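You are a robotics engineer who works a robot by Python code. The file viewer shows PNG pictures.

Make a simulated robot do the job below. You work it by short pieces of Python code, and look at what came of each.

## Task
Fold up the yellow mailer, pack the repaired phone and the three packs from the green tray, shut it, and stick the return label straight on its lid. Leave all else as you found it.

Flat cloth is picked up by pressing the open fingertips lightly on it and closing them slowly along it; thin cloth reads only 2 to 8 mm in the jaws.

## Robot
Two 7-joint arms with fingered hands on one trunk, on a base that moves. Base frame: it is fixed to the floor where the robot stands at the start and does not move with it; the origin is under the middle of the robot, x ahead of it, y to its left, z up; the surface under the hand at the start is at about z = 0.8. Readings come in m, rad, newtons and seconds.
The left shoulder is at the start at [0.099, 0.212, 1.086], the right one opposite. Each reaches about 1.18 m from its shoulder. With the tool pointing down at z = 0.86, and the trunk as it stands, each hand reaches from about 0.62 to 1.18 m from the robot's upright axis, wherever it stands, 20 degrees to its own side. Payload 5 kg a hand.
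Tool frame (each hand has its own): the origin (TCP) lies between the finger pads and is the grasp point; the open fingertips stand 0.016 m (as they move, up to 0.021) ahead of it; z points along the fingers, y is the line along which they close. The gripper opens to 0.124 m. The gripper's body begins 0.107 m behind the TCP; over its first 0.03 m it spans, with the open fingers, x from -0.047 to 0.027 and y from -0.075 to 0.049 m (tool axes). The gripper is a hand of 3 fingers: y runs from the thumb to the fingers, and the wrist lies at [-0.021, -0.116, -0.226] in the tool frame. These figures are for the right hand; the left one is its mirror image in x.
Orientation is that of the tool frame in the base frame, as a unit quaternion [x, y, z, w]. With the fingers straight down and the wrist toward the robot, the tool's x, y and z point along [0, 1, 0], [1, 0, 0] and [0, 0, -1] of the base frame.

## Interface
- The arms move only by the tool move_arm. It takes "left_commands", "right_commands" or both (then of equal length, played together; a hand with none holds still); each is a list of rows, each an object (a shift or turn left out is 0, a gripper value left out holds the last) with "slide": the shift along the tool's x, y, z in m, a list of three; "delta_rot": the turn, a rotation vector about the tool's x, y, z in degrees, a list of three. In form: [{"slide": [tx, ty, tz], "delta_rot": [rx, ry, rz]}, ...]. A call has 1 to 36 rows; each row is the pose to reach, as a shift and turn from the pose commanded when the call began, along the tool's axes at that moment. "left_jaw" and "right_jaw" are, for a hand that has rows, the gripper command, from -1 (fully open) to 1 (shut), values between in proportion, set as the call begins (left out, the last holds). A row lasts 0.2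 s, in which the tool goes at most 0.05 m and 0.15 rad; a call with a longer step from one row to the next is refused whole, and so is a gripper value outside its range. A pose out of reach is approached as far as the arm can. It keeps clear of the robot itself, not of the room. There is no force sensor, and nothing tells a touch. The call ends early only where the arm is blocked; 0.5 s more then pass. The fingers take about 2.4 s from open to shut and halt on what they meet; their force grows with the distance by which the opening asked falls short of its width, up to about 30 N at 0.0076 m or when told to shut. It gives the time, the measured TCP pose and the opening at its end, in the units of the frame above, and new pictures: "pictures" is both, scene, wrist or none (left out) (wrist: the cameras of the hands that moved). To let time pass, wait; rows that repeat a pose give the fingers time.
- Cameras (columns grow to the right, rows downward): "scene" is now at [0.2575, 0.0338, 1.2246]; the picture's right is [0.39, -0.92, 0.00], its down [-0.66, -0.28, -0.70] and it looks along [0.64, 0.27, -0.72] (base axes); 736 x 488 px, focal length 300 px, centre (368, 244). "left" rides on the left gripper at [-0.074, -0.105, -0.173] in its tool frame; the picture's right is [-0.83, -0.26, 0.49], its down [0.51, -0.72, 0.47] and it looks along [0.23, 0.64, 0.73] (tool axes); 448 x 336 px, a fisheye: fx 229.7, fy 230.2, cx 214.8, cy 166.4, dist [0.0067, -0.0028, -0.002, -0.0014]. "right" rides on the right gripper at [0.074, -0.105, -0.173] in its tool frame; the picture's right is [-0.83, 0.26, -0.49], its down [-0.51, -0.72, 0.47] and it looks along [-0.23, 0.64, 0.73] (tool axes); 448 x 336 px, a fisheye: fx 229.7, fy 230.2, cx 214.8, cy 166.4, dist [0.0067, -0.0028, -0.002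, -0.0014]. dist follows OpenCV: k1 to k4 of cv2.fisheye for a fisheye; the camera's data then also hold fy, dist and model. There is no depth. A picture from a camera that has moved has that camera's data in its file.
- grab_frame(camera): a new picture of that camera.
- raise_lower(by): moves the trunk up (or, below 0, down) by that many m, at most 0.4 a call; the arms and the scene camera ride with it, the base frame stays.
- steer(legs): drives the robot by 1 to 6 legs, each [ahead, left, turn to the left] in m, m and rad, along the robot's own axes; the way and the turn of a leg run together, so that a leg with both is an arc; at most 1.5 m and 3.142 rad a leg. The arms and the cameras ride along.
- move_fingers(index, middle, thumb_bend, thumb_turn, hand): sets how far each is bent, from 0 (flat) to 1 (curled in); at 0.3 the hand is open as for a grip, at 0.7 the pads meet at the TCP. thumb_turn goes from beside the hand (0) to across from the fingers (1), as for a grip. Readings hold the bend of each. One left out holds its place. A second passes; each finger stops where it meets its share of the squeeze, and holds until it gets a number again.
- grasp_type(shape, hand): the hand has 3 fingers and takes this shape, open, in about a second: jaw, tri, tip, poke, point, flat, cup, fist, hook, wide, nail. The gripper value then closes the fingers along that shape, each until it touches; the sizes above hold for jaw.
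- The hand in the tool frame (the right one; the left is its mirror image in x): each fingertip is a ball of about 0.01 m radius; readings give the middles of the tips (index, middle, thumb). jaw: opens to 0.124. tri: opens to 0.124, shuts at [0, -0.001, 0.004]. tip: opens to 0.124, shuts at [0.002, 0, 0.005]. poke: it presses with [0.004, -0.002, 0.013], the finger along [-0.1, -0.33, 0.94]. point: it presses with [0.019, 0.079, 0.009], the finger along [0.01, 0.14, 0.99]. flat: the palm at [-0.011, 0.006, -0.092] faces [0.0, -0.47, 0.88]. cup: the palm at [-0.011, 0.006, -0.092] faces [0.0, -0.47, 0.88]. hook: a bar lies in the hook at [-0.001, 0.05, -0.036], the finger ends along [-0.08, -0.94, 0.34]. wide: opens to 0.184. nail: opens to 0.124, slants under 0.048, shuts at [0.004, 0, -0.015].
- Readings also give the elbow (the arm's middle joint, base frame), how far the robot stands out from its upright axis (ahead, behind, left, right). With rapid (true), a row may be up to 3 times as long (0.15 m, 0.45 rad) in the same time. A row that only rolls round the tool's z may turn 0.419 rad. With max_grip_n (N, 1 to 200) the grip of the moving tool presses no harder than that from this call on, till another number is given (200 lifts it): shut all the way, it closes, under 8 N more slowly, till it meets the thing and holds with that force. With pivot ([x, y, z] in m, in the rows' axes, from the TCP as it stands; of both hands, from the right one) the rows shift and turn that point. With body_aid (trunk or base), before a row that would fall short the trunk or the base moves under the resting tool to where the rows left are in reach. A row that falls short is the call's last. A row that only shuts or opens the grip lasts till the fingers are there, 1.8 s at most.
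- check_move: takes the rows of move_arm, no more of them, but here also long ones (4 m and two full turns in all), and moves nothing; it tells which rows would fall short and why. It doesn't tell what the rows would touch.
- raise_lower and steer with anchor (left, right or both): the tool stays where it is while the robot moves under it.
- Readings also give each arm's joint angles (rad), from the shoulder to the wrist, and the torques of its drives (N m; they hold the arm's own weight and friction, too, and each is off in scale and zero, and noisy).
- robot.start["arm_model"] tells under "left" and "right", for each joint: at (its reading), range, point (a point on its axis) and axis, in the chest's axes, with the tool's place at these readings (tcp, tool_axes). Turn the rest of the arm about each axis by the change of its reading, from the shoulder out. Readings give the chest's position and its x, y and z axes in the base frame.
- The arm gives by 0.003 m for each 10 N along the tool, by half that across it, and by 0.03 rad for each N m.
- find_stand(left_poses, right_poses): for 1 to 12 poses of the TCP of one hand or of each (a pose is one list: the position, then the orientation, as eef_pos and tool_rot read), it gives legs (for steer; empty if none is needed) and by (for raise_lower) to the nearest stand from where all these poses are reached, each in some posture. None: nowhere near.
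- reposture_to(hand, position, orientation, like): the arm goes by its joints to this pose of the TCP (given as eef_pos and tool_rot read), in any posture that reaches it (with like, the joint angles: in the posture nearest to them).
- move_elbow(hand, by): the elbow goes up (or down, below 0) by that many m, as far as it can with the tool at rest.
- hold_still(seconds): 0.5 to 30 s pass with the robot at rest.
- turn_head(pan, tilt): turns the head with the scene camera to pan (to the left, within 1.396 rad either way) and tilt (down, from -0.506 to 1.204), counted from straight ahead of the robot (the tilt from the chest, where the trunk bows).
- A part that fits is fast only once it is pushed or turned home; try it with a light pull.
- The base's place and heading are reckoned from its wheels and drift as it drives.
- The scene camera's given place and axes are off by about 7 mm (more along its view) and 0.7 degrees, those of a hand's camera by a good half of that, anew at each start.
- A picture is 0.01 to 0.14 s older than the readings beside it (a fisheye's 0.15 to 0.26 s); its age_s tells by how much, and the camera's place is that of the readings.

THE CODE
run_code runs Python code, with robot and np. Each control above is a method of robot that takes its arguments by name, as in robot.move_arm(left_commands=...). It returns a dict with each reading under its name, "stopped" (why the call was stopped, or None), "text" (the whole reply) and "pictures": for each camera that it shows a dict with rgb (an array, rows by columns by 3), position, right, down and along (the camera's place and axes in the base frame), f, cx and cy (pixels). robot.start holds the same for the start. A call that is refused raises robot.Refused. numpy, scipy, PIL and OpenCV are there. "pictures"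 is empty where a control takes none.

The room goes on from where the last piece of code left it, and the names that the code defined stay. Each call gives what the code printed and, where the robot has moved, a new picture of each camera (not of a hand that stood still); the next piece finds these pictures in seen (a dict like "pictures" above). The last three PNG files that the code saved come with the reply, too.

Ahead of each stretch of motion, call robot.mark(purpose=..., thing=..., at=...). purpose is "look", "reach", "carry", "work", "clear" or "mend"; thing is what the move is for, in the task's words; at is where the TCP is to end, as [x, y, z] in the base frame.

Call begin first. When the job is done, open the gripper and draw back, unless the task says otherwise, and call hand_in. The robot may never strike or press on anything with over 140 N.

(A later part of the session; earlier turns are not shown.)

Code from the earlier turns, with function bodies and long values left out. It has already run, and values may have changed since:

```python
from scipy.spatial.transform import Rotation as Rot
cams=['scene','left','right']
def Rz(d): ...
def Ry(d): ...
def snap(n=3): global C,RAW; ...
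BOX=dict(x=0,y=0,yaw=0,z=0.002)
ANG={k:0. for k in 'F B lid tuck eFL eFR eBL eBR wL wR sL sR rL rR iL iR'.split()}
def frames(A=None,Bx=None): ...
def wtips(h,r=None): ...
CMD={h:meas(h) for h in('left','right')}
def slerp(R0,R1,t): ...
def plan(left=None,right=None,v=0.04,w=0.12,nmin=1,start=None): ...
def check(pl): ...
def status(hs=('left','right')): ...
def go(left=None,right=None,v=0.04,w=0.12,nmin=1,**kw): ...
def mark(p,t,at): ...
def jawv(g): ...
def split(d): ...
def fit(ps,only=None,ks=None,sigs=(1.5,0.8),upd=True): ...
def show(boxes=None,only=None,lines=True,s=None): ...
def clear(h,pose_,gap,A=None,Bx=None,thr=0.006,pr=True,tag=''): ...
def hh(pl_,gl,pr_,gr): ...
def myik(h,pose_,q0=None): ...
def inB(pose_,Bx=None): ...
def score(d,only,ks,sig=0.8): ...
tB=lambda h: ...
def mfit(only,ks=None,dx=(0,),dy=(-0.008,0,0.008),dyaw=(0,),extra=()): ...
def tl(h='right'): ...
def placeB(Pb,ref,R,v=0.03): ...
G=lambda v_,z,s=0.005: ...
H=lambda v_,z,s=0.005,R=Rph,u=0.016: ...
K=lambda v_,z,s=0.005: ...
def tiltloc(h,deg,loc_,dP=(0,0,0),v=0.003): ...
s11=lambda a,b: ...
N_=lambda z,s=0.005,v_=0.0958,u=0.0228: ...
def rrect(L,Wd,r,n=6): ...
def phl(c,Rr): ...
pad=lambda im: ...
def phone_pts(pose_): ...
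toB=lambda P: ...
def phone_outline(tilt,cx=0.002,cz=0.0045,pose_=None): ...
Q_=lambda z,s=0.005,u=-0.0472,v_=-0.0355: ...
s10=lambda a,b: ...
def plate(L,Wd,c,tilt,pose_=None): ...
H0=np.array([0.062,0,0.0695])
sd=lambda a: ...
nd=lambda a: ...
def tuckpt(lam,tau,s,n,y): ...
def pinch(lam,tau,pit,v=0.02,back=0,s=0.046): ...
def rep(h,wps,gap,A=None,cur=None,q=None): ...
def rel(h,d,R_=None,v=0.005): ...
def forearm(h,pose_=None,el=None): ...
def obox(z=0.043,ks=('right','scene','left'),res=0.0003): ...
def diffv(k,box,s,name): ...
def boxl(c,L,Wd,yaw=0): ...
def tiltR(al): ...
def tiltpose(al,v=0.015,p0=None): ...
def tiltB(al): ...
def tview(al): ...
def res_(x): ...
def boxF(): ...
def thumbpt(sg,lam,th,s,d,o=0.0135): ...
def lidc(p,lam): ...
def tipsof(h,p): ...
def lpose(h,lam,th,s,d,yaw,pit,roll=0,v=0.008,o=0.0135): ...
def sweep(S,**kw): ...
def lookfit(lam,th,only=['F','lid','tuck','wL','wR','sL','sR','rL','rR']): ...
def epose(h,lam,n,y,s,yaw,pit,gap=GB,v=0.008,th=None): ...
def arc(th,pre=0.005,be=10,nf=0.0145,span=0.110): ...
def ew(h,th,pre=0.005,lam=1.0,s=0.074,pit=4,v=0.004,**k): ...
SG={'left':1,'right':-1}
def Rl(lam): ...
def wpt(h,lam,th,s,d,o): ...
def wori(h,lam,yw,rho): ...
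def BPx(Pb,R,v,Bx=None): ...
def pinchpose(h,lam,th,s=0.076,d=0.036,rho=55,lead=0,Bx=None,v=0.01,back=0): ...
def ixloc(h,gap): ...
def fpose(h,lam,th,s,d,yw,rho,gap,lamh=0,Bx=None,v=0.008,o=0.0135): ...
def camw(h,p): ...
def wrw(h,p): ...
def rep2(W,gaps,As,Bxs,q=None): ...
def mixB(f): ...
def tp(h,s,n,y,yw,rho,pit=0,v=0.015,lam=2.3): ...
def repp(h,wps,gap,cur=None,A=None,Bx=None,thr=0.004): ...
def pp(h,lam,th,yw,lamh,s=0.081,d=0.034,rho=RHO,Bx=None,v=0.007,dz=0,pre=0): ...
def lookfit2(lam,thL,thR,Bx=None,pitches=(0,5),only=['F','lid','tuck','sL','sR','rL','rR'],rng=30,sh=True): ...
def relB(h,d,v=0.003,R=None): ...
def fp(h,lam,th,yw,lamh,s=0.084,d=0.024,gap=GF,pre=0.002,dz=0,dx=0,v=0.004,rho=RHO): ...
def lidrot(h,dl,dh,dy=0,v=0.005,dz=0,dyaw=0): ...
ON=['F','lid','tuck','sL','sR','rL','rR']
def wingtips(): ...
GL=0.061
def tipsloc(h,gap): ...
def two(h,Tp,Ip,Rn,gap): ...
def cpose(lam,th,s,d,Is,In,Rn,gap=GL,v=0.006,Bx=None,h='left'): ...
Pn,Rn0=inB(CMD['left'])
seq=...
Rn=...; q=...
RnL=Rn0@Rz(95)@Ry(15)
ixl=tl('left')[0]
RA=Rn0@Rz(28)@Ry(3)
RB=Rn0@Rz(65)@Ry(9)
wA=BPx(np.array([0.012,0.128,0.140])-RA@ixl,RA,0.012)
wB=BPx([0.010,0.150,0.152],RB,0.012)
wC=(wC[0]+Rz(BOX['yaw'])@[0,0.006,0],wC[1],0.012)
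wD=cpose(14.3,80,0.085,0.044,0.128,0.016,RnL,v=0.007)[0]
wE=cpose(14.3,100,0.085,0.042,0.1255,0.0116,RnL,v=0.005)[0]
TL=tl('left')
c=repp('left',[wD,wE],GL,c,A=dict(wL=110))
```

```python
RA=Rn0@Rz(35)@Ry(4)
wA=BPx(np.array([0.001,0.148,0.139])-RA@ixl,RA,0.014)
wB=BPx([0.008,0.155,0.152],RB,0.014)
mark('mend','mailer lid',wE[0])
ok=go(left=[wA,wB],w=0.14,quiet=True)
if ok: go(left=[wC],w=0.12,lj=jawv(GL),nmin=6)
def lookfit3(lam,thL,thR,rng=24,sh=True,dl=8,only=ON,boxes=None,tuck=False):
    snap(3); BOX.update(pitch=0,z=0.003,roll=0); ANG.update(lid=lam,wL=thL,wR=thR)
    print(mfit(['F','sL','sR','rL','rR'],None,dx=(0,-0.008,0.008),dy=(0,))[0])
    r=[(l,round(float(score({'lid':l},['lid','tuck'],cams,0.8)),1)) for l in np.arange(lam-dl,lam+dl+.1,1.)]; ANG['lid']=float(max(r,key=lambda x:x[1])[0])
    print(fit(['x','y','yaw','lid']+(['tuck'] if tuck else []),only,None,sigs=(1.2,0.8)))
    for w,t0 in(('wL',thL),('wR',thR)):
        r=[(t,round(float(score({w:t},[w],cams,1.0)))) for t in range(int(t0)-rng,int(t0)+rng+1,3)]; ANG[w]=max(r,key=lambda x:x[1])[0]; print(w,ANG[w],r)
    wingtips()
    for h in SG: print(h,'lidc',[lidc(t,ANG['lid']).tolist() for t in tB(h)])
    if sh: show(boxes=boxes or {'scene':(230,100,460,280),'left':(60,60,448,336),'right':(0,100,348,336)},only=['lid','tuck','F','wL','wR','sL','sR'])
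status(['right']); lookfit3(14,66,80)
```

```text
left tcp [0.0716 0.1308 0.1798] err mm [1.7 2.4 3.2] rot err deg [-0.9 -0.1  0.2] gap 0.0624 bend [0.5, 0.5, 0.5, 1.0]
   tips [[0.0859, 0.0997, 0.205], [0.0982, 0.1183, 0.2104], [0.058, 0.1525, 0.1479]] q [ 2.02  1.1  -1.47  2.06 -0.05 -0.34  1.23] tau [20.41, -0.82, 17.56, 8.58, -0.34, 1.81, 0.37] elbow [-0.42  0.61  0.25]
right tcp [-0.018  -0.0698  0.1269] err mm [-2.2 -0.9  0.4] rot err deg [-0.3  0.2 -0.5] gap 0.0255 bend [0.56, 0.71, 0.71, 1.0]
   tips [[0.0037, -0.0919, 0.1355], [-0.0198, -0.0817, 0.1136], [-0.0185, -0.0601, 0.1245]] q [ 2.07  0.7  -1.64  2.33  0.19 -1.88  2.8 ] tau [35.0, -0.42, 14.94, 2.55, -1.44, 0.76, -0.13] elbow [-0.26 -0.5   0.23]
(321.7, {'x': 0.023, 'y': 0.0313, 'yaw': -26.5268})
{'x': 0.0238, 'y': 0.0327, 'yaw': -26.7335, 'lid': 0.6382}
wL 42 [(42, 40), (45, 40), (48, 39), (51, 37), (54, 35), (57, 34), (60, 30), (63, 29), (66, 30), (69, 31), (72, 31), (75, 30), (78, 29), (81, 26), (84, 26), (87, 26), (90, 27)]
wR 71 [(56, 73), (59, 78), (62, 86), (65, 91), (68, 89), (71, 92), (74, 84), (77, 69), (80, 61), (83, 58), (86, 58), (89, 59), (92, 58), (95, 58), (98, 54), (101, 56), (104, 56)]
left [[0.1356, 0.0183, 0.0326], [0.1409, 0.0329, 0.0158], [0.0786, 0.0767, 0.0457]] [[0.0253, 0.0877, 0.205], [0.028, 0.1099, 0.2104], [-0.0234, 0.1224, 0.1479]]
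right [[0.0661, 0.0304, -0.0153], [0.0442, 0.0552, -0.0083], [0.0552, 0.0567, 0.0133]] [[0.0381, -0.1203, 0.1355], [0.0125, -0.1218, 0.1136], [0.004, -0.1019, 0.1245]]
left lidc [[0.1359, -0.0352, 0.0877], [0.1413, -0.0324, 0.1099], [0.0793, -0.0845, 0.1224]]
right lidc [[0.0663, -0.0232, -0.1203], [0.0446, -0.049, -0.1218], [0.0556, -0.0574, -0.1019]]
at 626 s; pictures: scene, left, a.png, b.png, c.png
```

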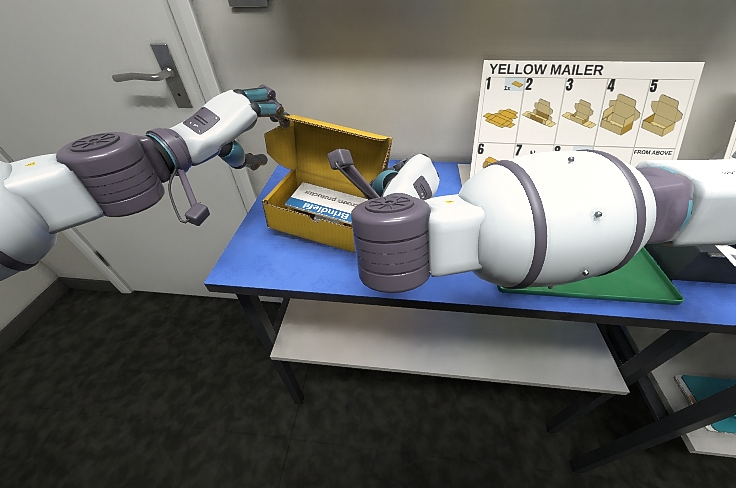

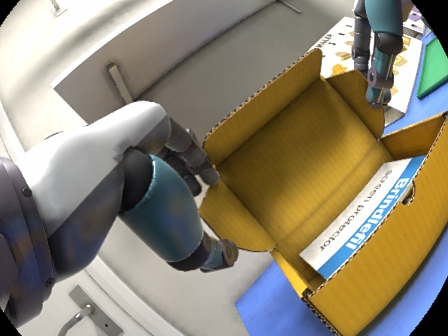

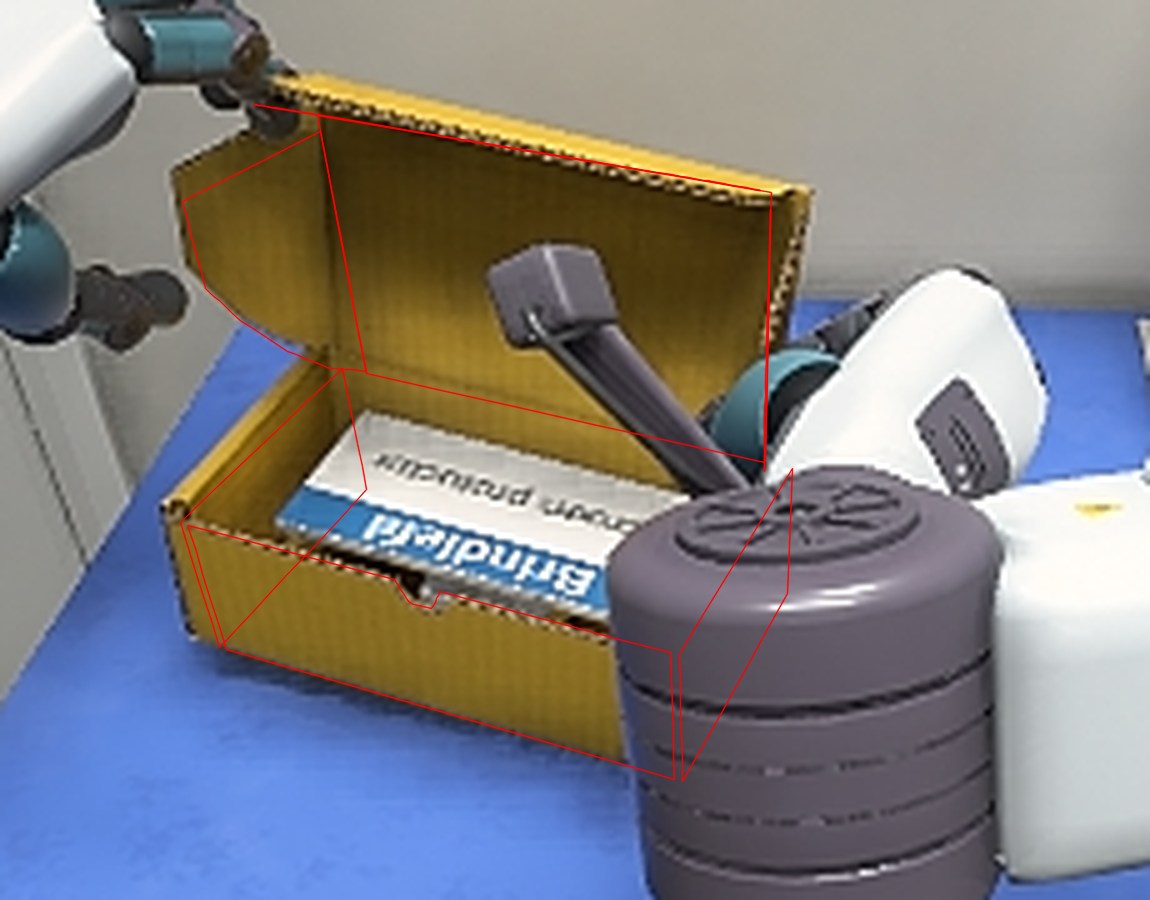

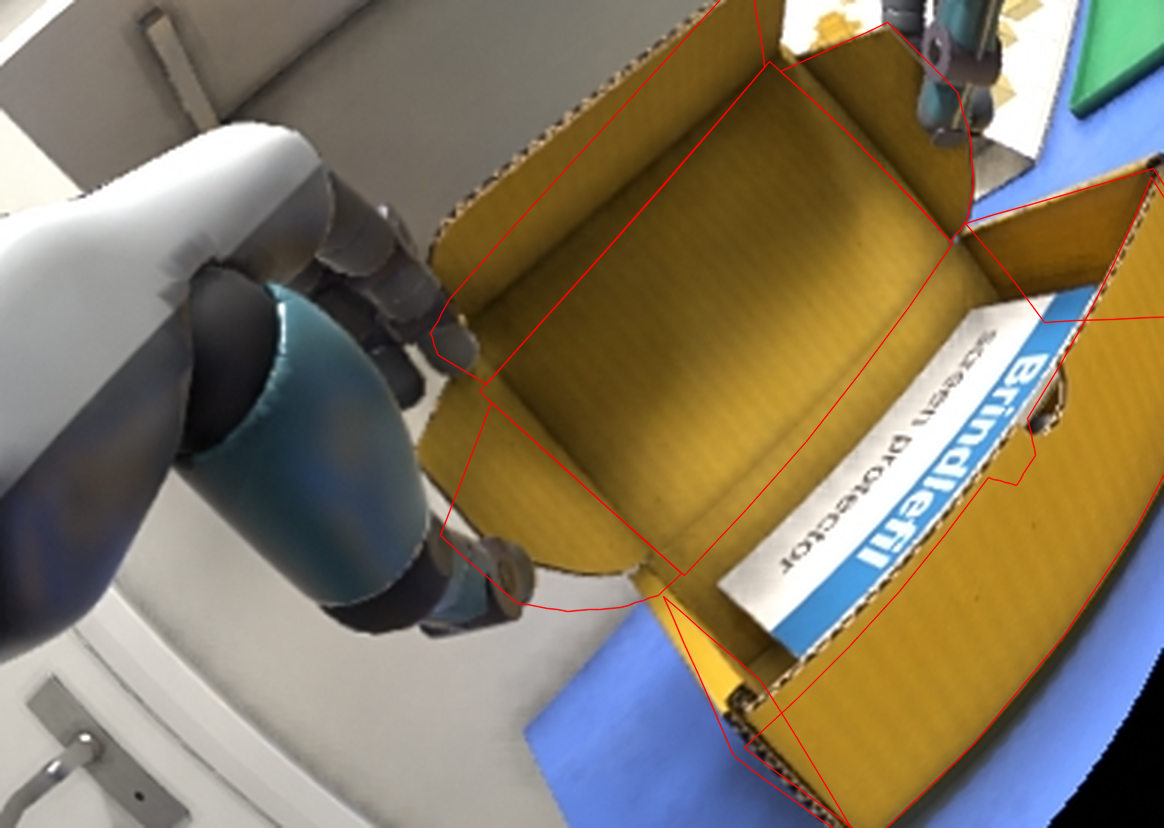

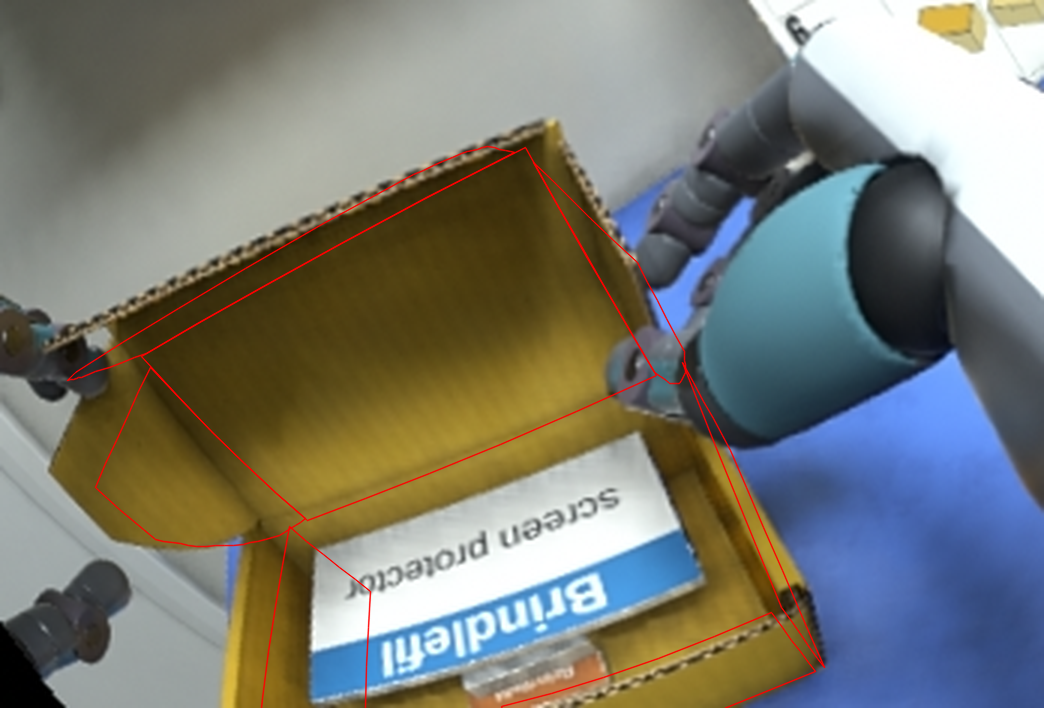

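```python
res=[]
for x0,y0,yw,r0,l0 in((0.024,0.036,-25,5,0),(0.024,0.04,-22,5,0),(0.02,0.036,-25,7,2),(0.026,0.04,-24,3,0)):
    BOX.update(x=x0,y=y0,yaw=yw,pitch=0,z=0.003+0.108*np.sin(np.radians(r0)),roll=r0); ANG.update(lid=l0,tuck=63)
    d=fit(['x','y','z','yaw','roll','pitch','lid'],ON,None,sigs=(4,2,1)); res.append((round(float(score({},ON,cams,0.8)),1),d))
res.sort(key=lambda r:-r[0]); [print(r) for r in res]; A_,B_=split(res[0][1]); ANG.update(A_); BOX.update(B_)
print(fit(['lid','tuck'],['lid','tuck'],None,sigs=(1.5,1)))
for w,t0 in(('wL',54),('wR',74)):
    r=[(t,round(float(score({w:t},[w],cams,1.0)))) for t in range(t0-24,t0+25,3)]; print(w,r); ANG[w]=max(r,key=lambda x:x[1])[0]
wingtips()
T=frames()
for k in('lid','tuck'): print(k,((wtips('left')-T[k][:3,3])@T[k][:3,:3]).round(4).tolist())
show(boxes={'scene':(230,90,460,280),'left':(100,20,448,336),'right':(0,100,348,336)},only=['lid','tuck','F','wL','wR','sL','sR'])
```

```text
(823.5, {'x': 0.02, 'y': 0.039, 'z': 0.0135, 'yaw': -20.696, 'roll': 6.8542, 'pitch': -1.719, 'lid': 2.6447})
(781.5, {'x': 0.02, 'y': 0.0397, 'z': 0.0144, 'yaw': -20.2207, 'roll': 7.5088, 'pitch': -1.863, 'lid': 3.0689})
(777.2, {'x': 0.0202, 'y': 0.0384, 'z': 0.0154, 'yaw': -21.4658, 'roll': 6.8873, 'pitch': -2.3009, 'lid': 1.0549})
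(770.9, {'x': 0.0225, 'y': 0.0379, 'z': 0.0138, 'yaw': -21.2869, 'roll': 7.221, 'pitch': -2.9958, 'lid': 0.1299})
{'lid': -2.3024, 'tuck': 71.1619}
wL [(30, 67), (33, 71), (36, 77), (39, 87), (42, 96), (45, 102), (48, 107), (51, 109), (54, 104), (57, 94), (60, 84), (63, 73), (66, 65), (69, 60), (72, 59), (75, 58), (78, 58)]
wR [(50, 66), (53, 67), (56, 69), (59, 71), (62, 71), (65, 74), (68, 81), (71, 89), (74, 91), (77, 96), (80, 90), (83, 84), (86, 78), (89, 80), (92, 66), (95, 66), (98, 61)]
left [[0.1119, 0.0207, 0.0088], [0.1147, 0.0308, -0.0116], [0.0496, 0.0751, 0.0108]] [[0.0402, 0.08, 0.205], [0.0452, 0.1018, 0.2104], [-0.0046, 0.1196, 0.1479]]
right [[0.0676, 0.0337, -0.0095], [0.0451, 0.0586, -0.0051], [0.0534, 0.0599, 0.0177]] [[0.031, -0.1282, 0.1355], [0.0054, -0.127, 0.1136], [-0.001, -0.1063, 0.1245]]
lid [[0.2399, 0.1022, 0.0217], [0.2427, 0.1244, 0.0166], [0.1776, 0.1348, 0.0651]]
tuck [[0.2649, 0.1022, 0.0132], [0.261, 0.1244, 0.009], [0.2859, 0.1348, 0.0862]]
at 626 s; pictures: a.png, b.png, c.png
```

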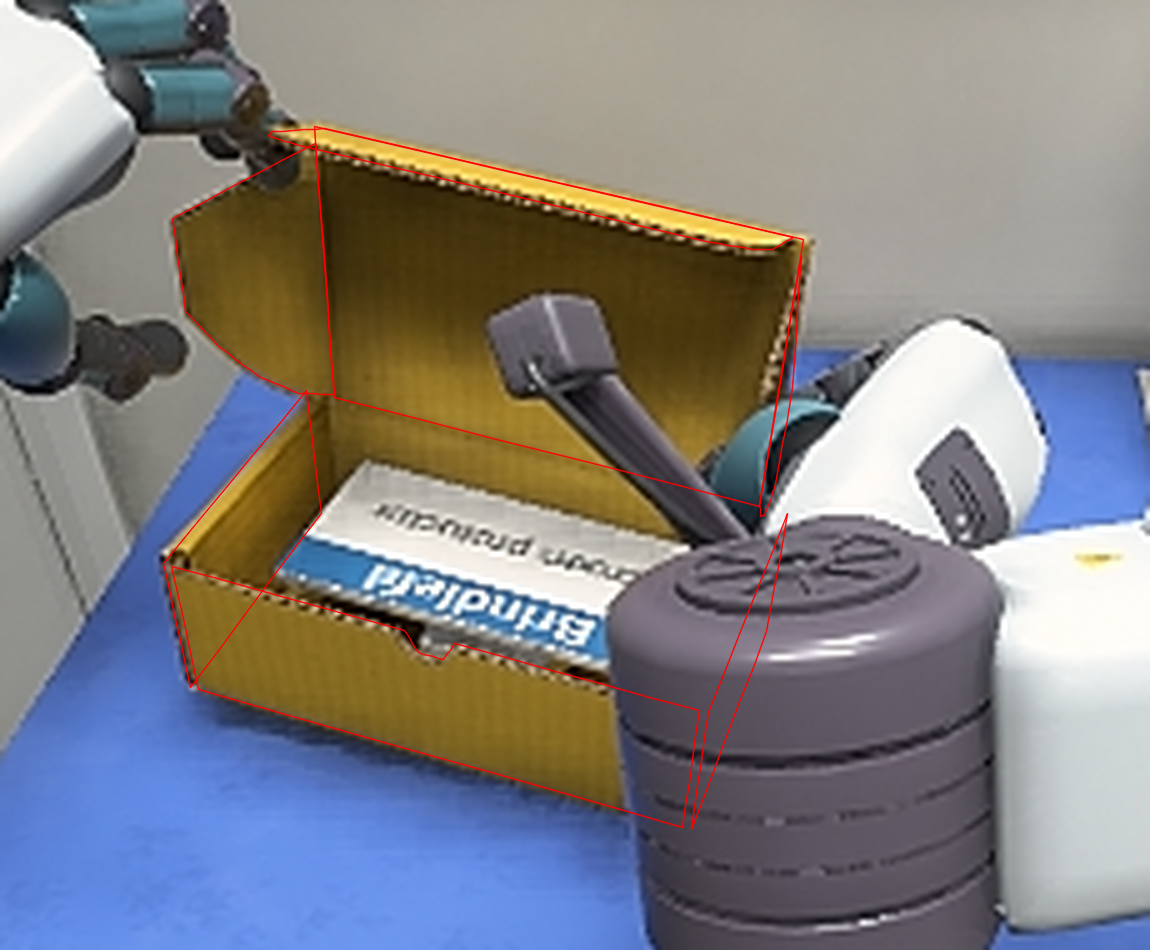

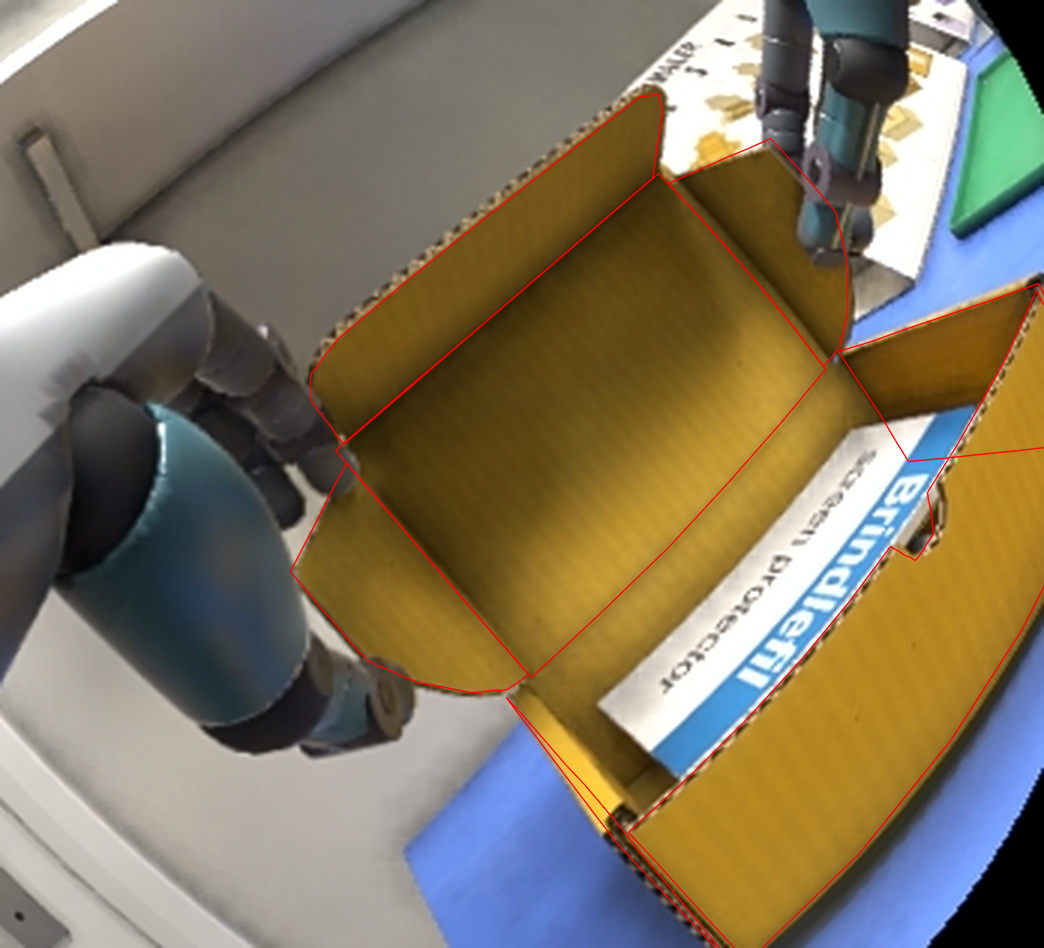

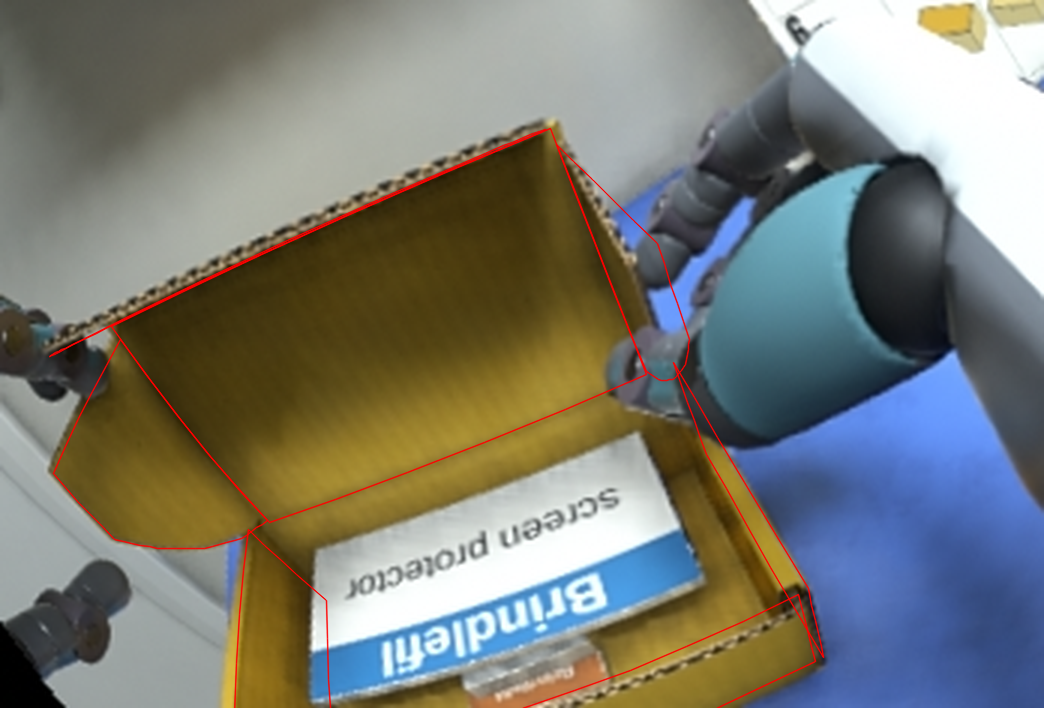

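```python
BOX.update(x=0.02,y=0.039,yaw=-20.7,z=0.003,roll=0,pitch=0); ANG.update(lid=0.5,tuck=64,wL=50,wR=45)
MY=np.diag([1,-1,1.]); MX=np.diag([-1,1,1.])
mir=lambda R: MY@R@MX
RnR=mir(RnL)
Pr,Rr0=inB(CMD['right']); print(Pr,Rr0.T)
RT={}
for h,Rn in(('left',RnL),('right',RnR)):
    p,R,Ip=cpose(0.5,42,0.085,0.045,0.131,0.022,Rn,v=0.012,h=h); RT[h]=(p[0]+Rz(BOX['yaw'])@[0.002,SG[h]*0.016,0],p[1],0.012)
    P,R=inB(RT[h][:2]); print(h,P.round(3),[lidc(P+R@t,0.5).tolist() for t in tipsloc(h,GL)],np.degrees(Rot.from_matrix(inB(CMD[h])[1].T@R).as_rotvec()).round(0))
RRt=inB(RT['right'][:2])[1]
rA=BPx(Pr+[0,-0.028,0.003],slerp(Rr0,RRt,0.12),0.005)
rB=BPx(Pr+[0.004,-0.055,0.012],slerp(Rr0,RRt,0.42),0.012)
rC=BPx([0.022,-0.175,0.158],slerp(Rr0,RRt,0.72),0.012)
c=repp('right',[rA,rB,rC],0.008,thr=0.003); repp('right',[RT['right']],GL,c)
lA=relB('left',[0,0.028,0.003],0.005); lB=relB('left',[0.004,0.045,0.003],0.008)
c=repp('left',[lA,lB],GL,thr=0.003); repp('left',[RT['left']],GL,c)
```

```text
[ 0.0047 -0.1137  0.1265] [[ 0.236   0.5015  0.8323]
 [ 0.7621 -0.6269  0.1617]
 [ 0.6029  0.5962 -0.5302]]
left [0.062 0.13  0.182] [[0.131, 0.024, 0.1004], [0.1409, 0.0336, 0.1206], [0.085, -0.0188, 0.1538]] [ 4. -3. 11.]
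right [ 0.062 -0.13   0.182] [[0.131, 0.024, -0.1004], [0.1409, 0.0336, -0.1206], [0.085, -0.0188, -0.1538]] [ -5. -39. -83.]
    [ 0.0598 -0.055  -0.1183] 0.0 ['ix3-wR(out) -9']
    [ 0.0603 -0.0549 -0.123 ] 0.0002 ['ix3-wR(in) -8']
    [ 0.0608 -0.0549 -0.1277] 0.0002 ['ix3-wR(out) -11']
    [ 0.0613 -0.0549 -0.1323] 0.0002 ['ix3-wR(out) -8']
    [ 0.0618 -0.0549 -0.137 ] 0.0002 ['ix3-wR(in) -8']
    [ 0.0623 -0.0549 -0.1417] 0.0002 ['ix3-wR(out) -8']
right [ 2.13  0.77 -1.7   2.37  0.17 -1.82  2.64] [-0.28 -0.52  0.26] fa 0.228 po 0.195
    [ 0.0641 -0.054  -0.1471] 0.0 ['ix3-wR(out) -4']
    [ 0.0658 -0.0531 -0.1525] 0.0 ['ix3-wR(out) 0']
right [ 2.29  0.84 -1.86  2.41  0.12 -1.72  2.24] [-0.3  -0.55  0.31] fa 0.236 po 0.192
right [ 2.45  0.86 -1.98  2.4   0.13 -1.57  1.83] [-0.31 -0.56  0.36] fa 0.252 po 0.193
right [ 2.6   0.74 -2.07  2.26  0.2  -1.39  1.47] [-0.3  -0.52  0.42] fa 0.271 po 0.2
    [ 0.1094 -0.0425  0.1058] 0.0001 ['ix3-tuck(out) -10']
    [ 0.1099 -0.0425  0.1105] 0.0001 ['ix3-tuck(out) -10']
    [ 0.1104 -0.0425  0.1152] 0.0001 ['ix3-tuck(out) -9']
    [ 0.1109 -0.0425  0.1198] 0.0001 ['ix3-tuck(out) -6']
    [ 0.1114 -0.0424  0.1245] 0.0001 ['ix3-tuck(out) -1']
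left [ 2.05  1.12 -1.5   2.03 -0.03 -0.27  1.21] [-0.43  0.62  0.25] fa 0.238 po 0.419
left [ 2.05  1.13 -1.5   1.99 -0.03 -0.23  1.21] [-0.43  0.62  0.25] fa 0.238 po 0.432
left [ 2.41  1.   -1.88  1.85  0.16 -0.08  1.06] [-0.38  0.59  0.34] fa 0.27 po 0.392
at 626 s; pictures: none, as the robot has not moved
```

```python
mark('mend','mailer lid',rC[0])
ok=go(left=[lA],right=[rA],w=0.06,quiet=True)
if ok: go(left=[lB],right=[rB,rC],w=0.14)
BOX.update(x=0.02,y=0.039,yaw=-20.7)
lookfit3(1,50,45,dl=4,tuck=True,boxes={'scene':(230,90,460,280),'left':(100,20,448,336),'right':(0,20,348,336)})
```

```text
left tcp [0.0897 0.17   0.1794] err mm [ 0.1  1.  -0.2] rot err deg [0.  0.2 0.2] gap 0.0607 bend [0.5, 0.5, 0.5, 1.0]
   tips [[0.1028, 0.1388, 0.2028], [0.1165, 0.157, 0.2096], [0.0758, 0.1923, 0.148]] q [ 2.04  1.13 -1.49  2.   -0.02 -0.24  1.2 ] tau [24.9, 3.79, 22.29, 3.99, -0.37, 0.07, 0.53] elbow [-0.42  0.62  0.26]
right tcp [-0.0207 -0.1321  0.1587] err mm [0.5 0.4 0.7] rot err deg [-0.2  0.1 -0.1] gap 0.0277 bend [0.56, 0.73, 0.71, 1.0]
   tips [[0.0056, -0.125, 0.1756], [-0.0227, -0.1471, 0.1598], [-0.0262, -0.133, 0.1494]] q [ 2.44  0.86 -1.97  2.4   0.13 -1.58  1.83] tau [33.23, -2.93, 14.88, -0.35, -1.92, -0.56, 0.01] elbow [-0.31 -0.56  0.36]
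(524.5, {'x': 0.0046, 'y': 0.0194, 'yaw': -19.9952})
{'x': 0.0047, 'y': 0.0192, 'yaw': -19.9764, 'lid': -0.9295, 'tuck': 65.6657}
wL 47 [(26, 69), (29, 73), (32, 79), (35, 84), (38, 89), (41, 95), (44, 103), (47, 104), (50, 101), (53, 94), (56, 93), (59, 92), (62, 89), (65, 87), (68, 85), (71, 85), (74, 83)]
wR 30 [(21, 77), (24, 82), (27, 84), (30, 89), (33, 86), (36, 83), (39, 80), (42, 77), (45, 72), (48, 69), (51, 66), (54, 62), (57, 59), (60, 59), (63, 58), (66, 58), (69, 60)]
left [[0.133, 0.0443, -0.0269], [0.1399, 0.0545, -0.0473], [0.0771, 0.1033, -0.0282]] [[0.0513, 0.1459, 0.2028], [0.058, 0.1677, 0.2096], [0.0077, 0.187, 0.148]]
right [[0.1058, 0.0412, -0.007], [0.0895, 0.077, -0.006], [0.0789, 0.0704, 0.0068]] [[0.0501, -0.1352, 0.1756], [0.031, -0.1656, 0.1598], [0.023, -0.1536, 0.1494]]
left lidc [[0.1331, -0.0129, 0.1459], [0.14, -0.0063, 0.1677], [0.0776, -0.0556, 0.187]]
right lidc [[0.1059, -0.0136, -0.1352], [0.0898, -0.0325, -0.1656], [0.0793, -0.0403, -0.1536]]
at 630 s; pictures: scene, right, left, a.png, b.png, c.png
```

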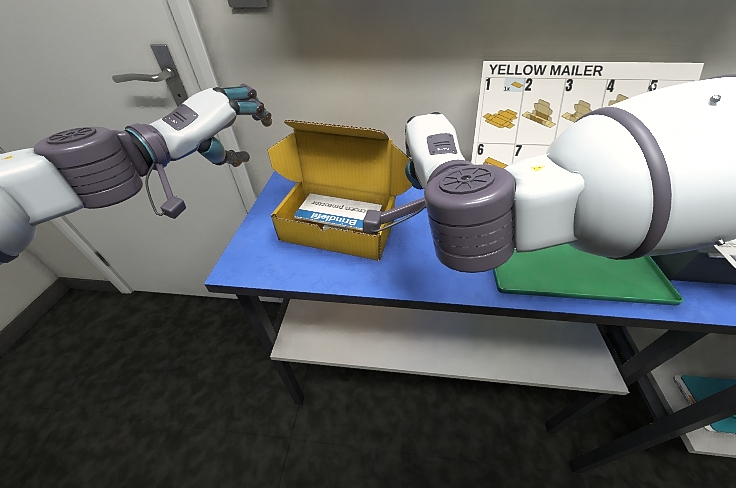

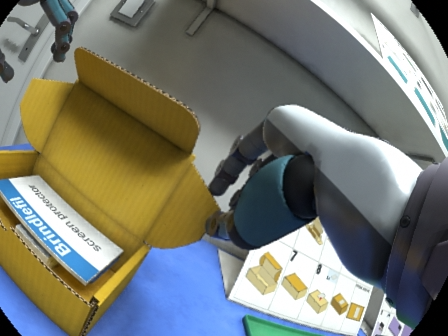

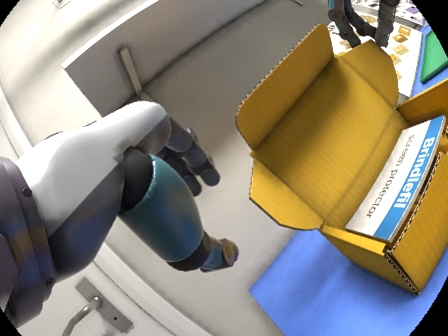

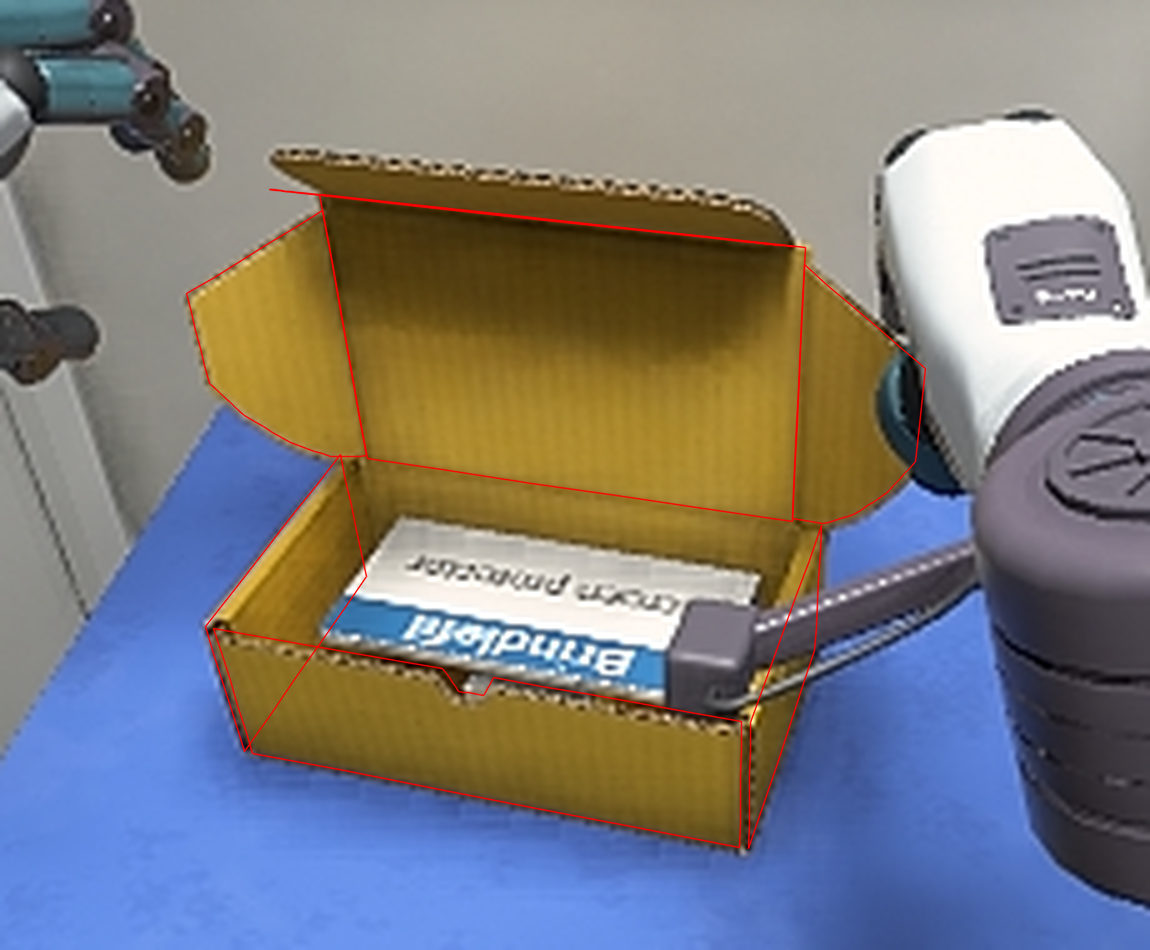

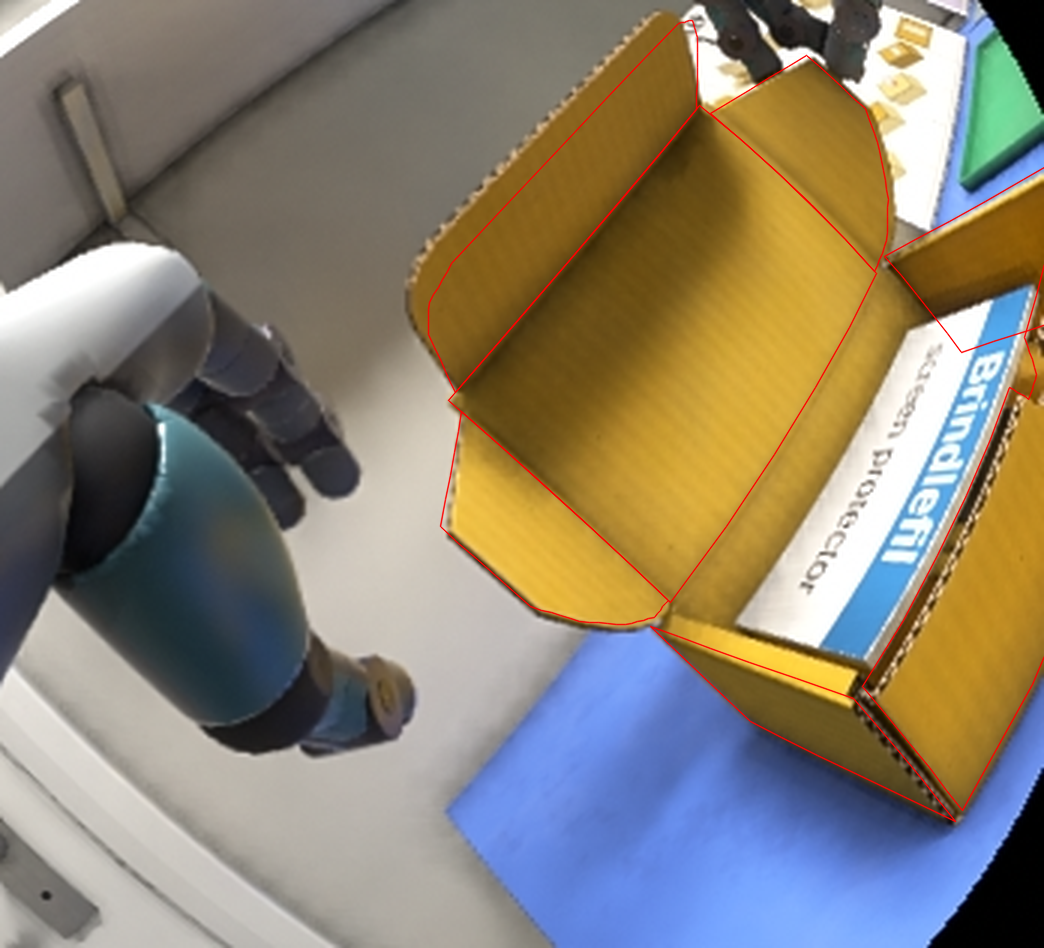

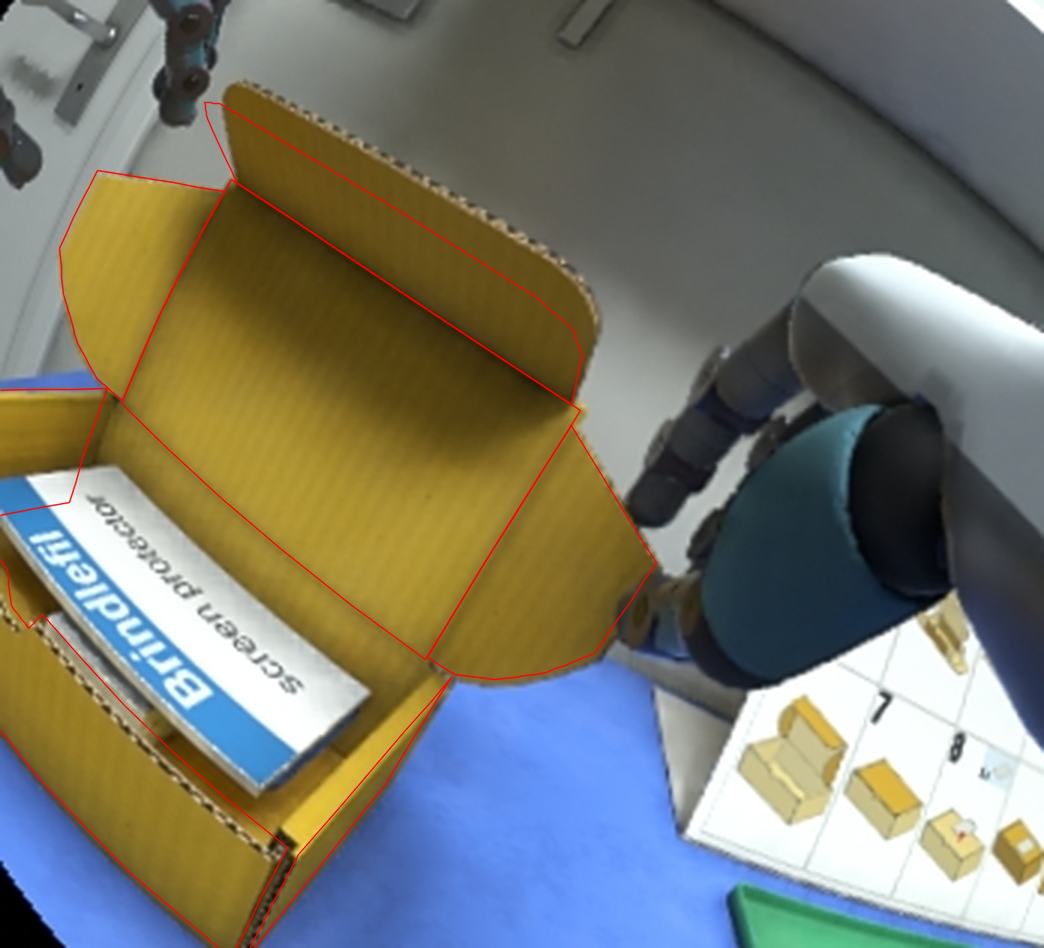

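```python
print([(t,round(float(score({'tuck':t},['tuck'],cams,0.8)))) for t in range(44,68,2)])
ANG['tuck']=53
print(fit(['lid','tuck'],['lid','tuck'],None,sigs=(1.5,0.8)))
print(fit(['x','y','yaw','lid','tuck','wL','wR'],ON+['wL','wR'],None,sigs=(1.2,0.8)))
obox(0.043)
```

```text
[(44, 93), (46, 98), (48, 112), (50, 136), (52, 174), (54, 190), (56, 193), (58, 141), (60, 114), (62, 108), (64, 110), (66, 120)]
{'lid': -0.5474, 'tuck': 54.7849}
{'x': 0.0048, 'y': 0.0192, 'yaw': -20.135, 'lid': -0.3451, 'tuck': 54.9292, 'wL': 48.3819, 'wR': 30.7784}
at 630 s; pictures: a.png
```

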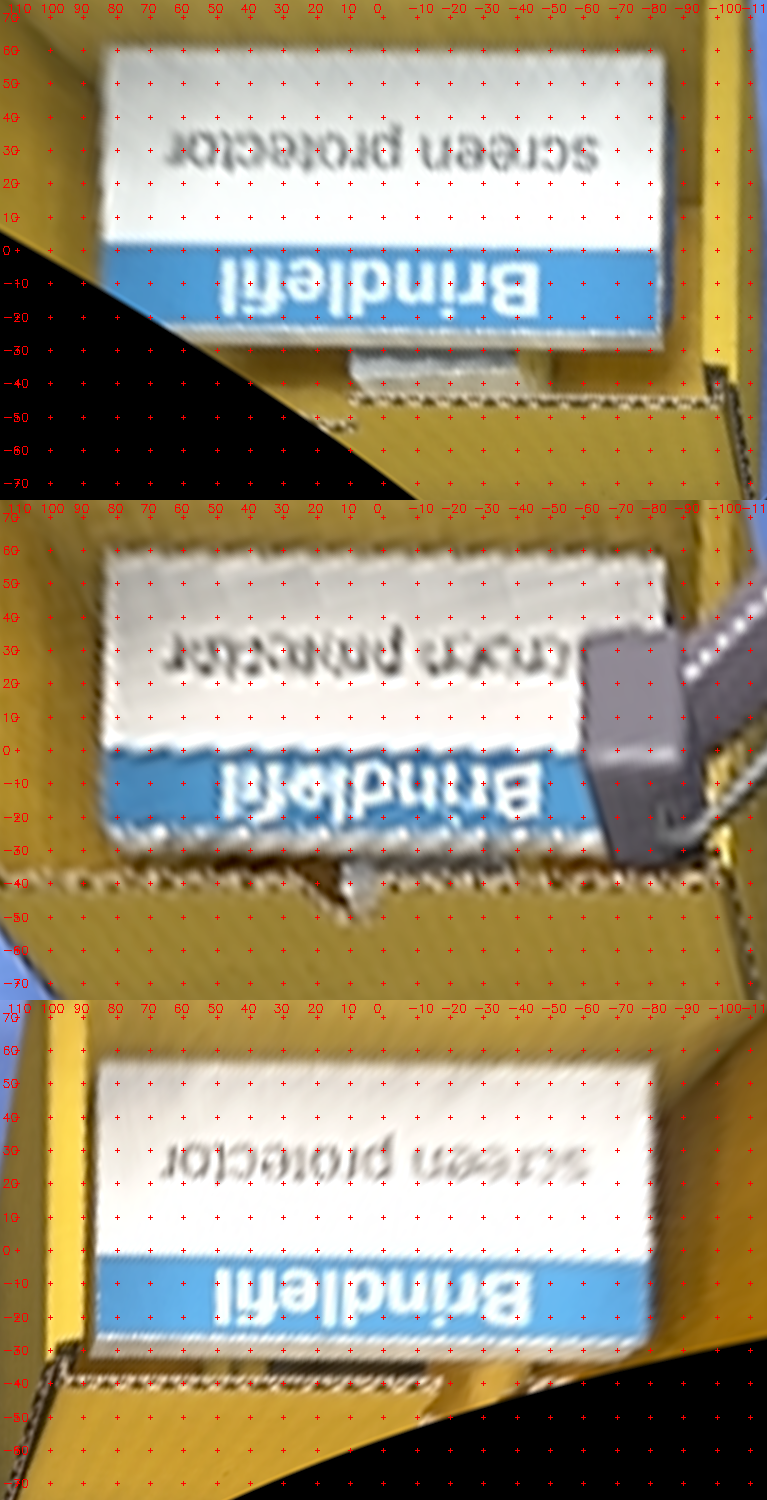

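```python
RN={'left':RnL@Ry(8),'right':mir(RnL@Ry(-12))}
def cp(h,lam,th,be,s=0.086,d=0.042,r=0.0125,v=0.006,off=(0,0,0)):
    p=cpose(lam,th,s,d,0.1185+r*np.sin(np.radians(be)),r*np.cos(np.radians(be)),RN[h],v=v,h=h)[0]
    return (p[0]+Rz(BOX['yaw'])@(np.array(off)*[1,SG[h],1]),p[1],v)
TH0={'left':48,'right':31}
AP={'left':[cp('left',0,48,35,d=0.044,r=0.026,v=0.014,off=(0.003,0.010,0))],
    'right':[cp('right',0,31,35,d=0.044,r=0.026,v=0.012,off=(-0.028,0.028,0)),cp('right',0,31,35,d=0.044,r=0.026,v=0.012,off=(0.003,0.010,0))]}
for h in SG:
    for p in AP[h]:
        P,R=inB(p[:2]); print(h,P.round(3),[lidc(P+R@t,0).tolist() for t in tipsloc(h,GL)])
    repp(h,AP[h],GL)
SQ=[(0,55,38,0.086,0.044,0.022),(0,78,42,0.086,0.043,0.019),(0,100,46,0.086,0.042,0.015),(1,100,46,0.086,0.042,0.0115),(15,100,43,0.087,0.041,0.0105),(30,100,32,0.088,0.04,0.0105),(45,98,18,0.090,0.038,0.0105),(55,95,8,0.091,0.036,0.011)]
W={h:[cp(h,*s) for s in SQ] for h in SG}
rep2(W,[GL]*len(SQ),[dict(lid=s[0],wL=s[1],wR=s[1]) for s in SQ],[None]*len(SQ))
```

```text
left [0.062 0.123 0.184] [[0.1334, 0.0243, 0.095], [0.1447, 0.0307, 0.1158], [0.086, -0.0213, 0.1447]]
    [0.1145 0.0042 0.1228] 0.0001 ['th3-wL(out) -2']
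left [ 2.24  1.01 -1.68  1.99  0.08 -0.38  1.03] [-0.38  0.59  0.3 ] fa 0.259 po 0.369
right [ 0.038 -0.143  0.184] [[0.1334, -0.0067, -0.1095], [0.1416, 0.0075, -0.1277], [0.086, -0.0399, -0.1682]]
right [ 0.069 -0.125  0.184] [[0.1334, 0.0243, -0.0915], [0.1416, 0.0385, -0.1097], [0.086, -0.0089, -0.1502]]
right [ 2.62  0.98 -2.08  2.37  0.13 -1.07  1.43] [-0.37 -0.6   0.39] fa 0.28 po 0.202
    [ 0.1149 -0.0086 -0.1365] 0.0002 ['th3-wR(out) 2']
    [ 0.1145  0.0017 -0.1305] 0.0002 ['th3-wR(out) -1']
    [ 0.114   0.0121 -0.1245] 0.0002 ['th3-wR(out) -2']
right [ 2.61  0.93 -2.07  2.28  0.13 -1.02  1.44] [-0.35 -0.58  0.4 ] fa 0.278 po 0.186
-- 0 {'lid': 0, 'wL': 55, 'wR': 55} hh ('ix2', 'ix2', 0.127) wrists 0.393 cams 0.221
   l [ 2.27  1.   -1.71  2.03  0.1  -0.42  1.02] 0.0001 [-0.37  0.59  0.3 ] fa 0.263 po 0.359 ['th3-wL(out) -10']
   r [ 2.58  0.86 -2.    2.28  0.28 -1.2   1.52] 0.0002 [-0.33 -0.56  0.4 ] fa 0.292 po 0.209 ['th3-wR(out) -5']
-- 1 {'lid': 0, 'wL': 78, 'wR': 78} hh ('ix2', 'ix2', 0.113) wrists 0.342 cams 0.166
   l [ 2.32  0.97 -1.74  2.07  0.2  -0.57  1.04] 0.0 [-0.36  0.58  0.32] fa 0.275 po 0.354 ['th3-wL(out) -5']
   r [ 2.56  0.8  -1.96  2.27  0.36 -1.3   1.6 ] 0.0 [-0.31 -0.54  0.4 ] fa 0.3 po 0.216 ['th3-wR(out) -2']
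-- 2 {'lid': 0, 'wL': 100, 'wR': 100} hh ('ix2', 'ix2', 0.076) wrists 0.305 cams 0.134
   l [ 2.34  0.95 -1.76  2.09  0.23 -0.61  1.02] 0.0 [-0.36  0.57  0.32] fa 0.279 po 0.34 ['ix3-lid(out) 3', 'ix3-tuck(out) 2', 'th3-wL(out) -2']
   r [ 2.57  0.76 -1.95  2.25  0.41 -1.31  1.59] 0.0 [-0.3  -0.52  0.41] fa 0.304 po 0.23 ['ix3-lid(out) 3', 'ix3-tuck(out) 2', 'th3-wR(out) -2']
-- 3 {'lid': 1, 'wL': 100, 'wR': 100} hh ('ix2', 'ix2', 0.064) wrists 0.311 cams 0.145
   l [ 2.35  0.96 -1.78  2.09  0.21 -0.56  0.97] 0.0 [-0.36  0.58  0.33] fa 0.276 po 0.337 ['ix3-lid(out) -0', 'ix3-tuck(out) -1', 'th3-wL(out) -2']
   r [ 2.58  0.76 -1.97  2.25  0.41 -1.27  1.53] 0.0 [-0.3  -0.52  0.42] fa 0.305 po 0.236 ['ix3-lid(out) -0', 'ix3-tuck(out) -1', 'th3-wR(out) -2']
-- 4 {'lid': 15, 'wL': 100, 'wR': 100} hh ('ix2', 'ix2', 0.066) wrists 0.363 cams 0.189
   l [ 2.1   1.06 -1.59  2.13 -0.15 -0.41  1.14] 0.0001 [-0.4   0.6   0.26] fa 0.233 po 0.353 ['ix3-lid(out) -1', 'ix3-tuck(out) -2', 'th3-wL(out) -2']
   r [ 2.53  0.79 -2.01  2.34  0.13 -1.28  1.57] 0.0 [-0.3  -0.53  0.39] fa 0.267 po 0.25 ['ix3-lid(out) -2', 'ix3-tuck(out) -2', 'th3-wR(out) -2']
-- 5 {'lid': 30, 'wL': 100, 'wR': 100} hh ('ix3', 'ix3', 0.066) wrists 0.411 cams 0.230
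   l [ 1.7   1.09 -1.24  2.13 -0.59 -0.23  1.38] 0.0001 [-0.44  0.61  0.18] fa 0.187 po 0.365 ['ix3-lid(out) -2', 'ix3-tuck(out) -2', 'th3-wL(out) -2']
   r [ 2.47  0.82 -2.07  2.39 -0.15 -1.27  1.59] 0.0 [-0.3  -0.55  0.36] fa 0.227 po 0.255 ['ix3-lid(out) -2', 'ix3-tuck(out) -2', 'th3-wR(out) -2']
-- 6 {'lid': 45, 'wL': 98, 'wR': 98} hh ('ix3', 'ix3', 0.064) wrists 0.457 cams 0.277
   l [ 1.16  0.94 -0.64  2.08 -0.95  0.1   1.46] 0.0001 [-0.49  0.58  0.05] fa 0.145 po 0.372 ['ix3-lid(out) -2', 'ix3-tuck(out) -2', 'th3-wL(out) -2']
   r [ 2.42  0.85 -2.14  2.41 -0.38 -1.21  1.57] 0.0 [-0.31 -0.55  0.35] fa 0.195 po 0.255 ['ix3-lid(out) -2', 'ix3-tuck(out) -2', 'th3-wR(out) -2']
-- 7 {'lid': 55, 'wL': 95, 'wR': 95} hh ('ix3', 'ix3', 0.064) wrists 0.488 cams 0.312
   l [ 0.99  0.79 -0.4   2.03 -0.94  0.35  1.29] 0.0001 [-0.51  0.53 -0.02] fa 0.119 po 0.376 ['ix3-lid(out) -2', 'ix3-tuck(out) -2', 'th3-wL(out) -2']
   r [ 2.41  0.86 -2.18  2.4  -0.52 -1.15  1.55] 0.0001 [-0.31 -0.56  0.34] fa 0.175 po 0.252 ['ix3-lid(out) -2', 'ix3-tuck(out) -2', 'th3-wR(out) -2']
at 630 s; pictures: none, as the robot has not moved
```

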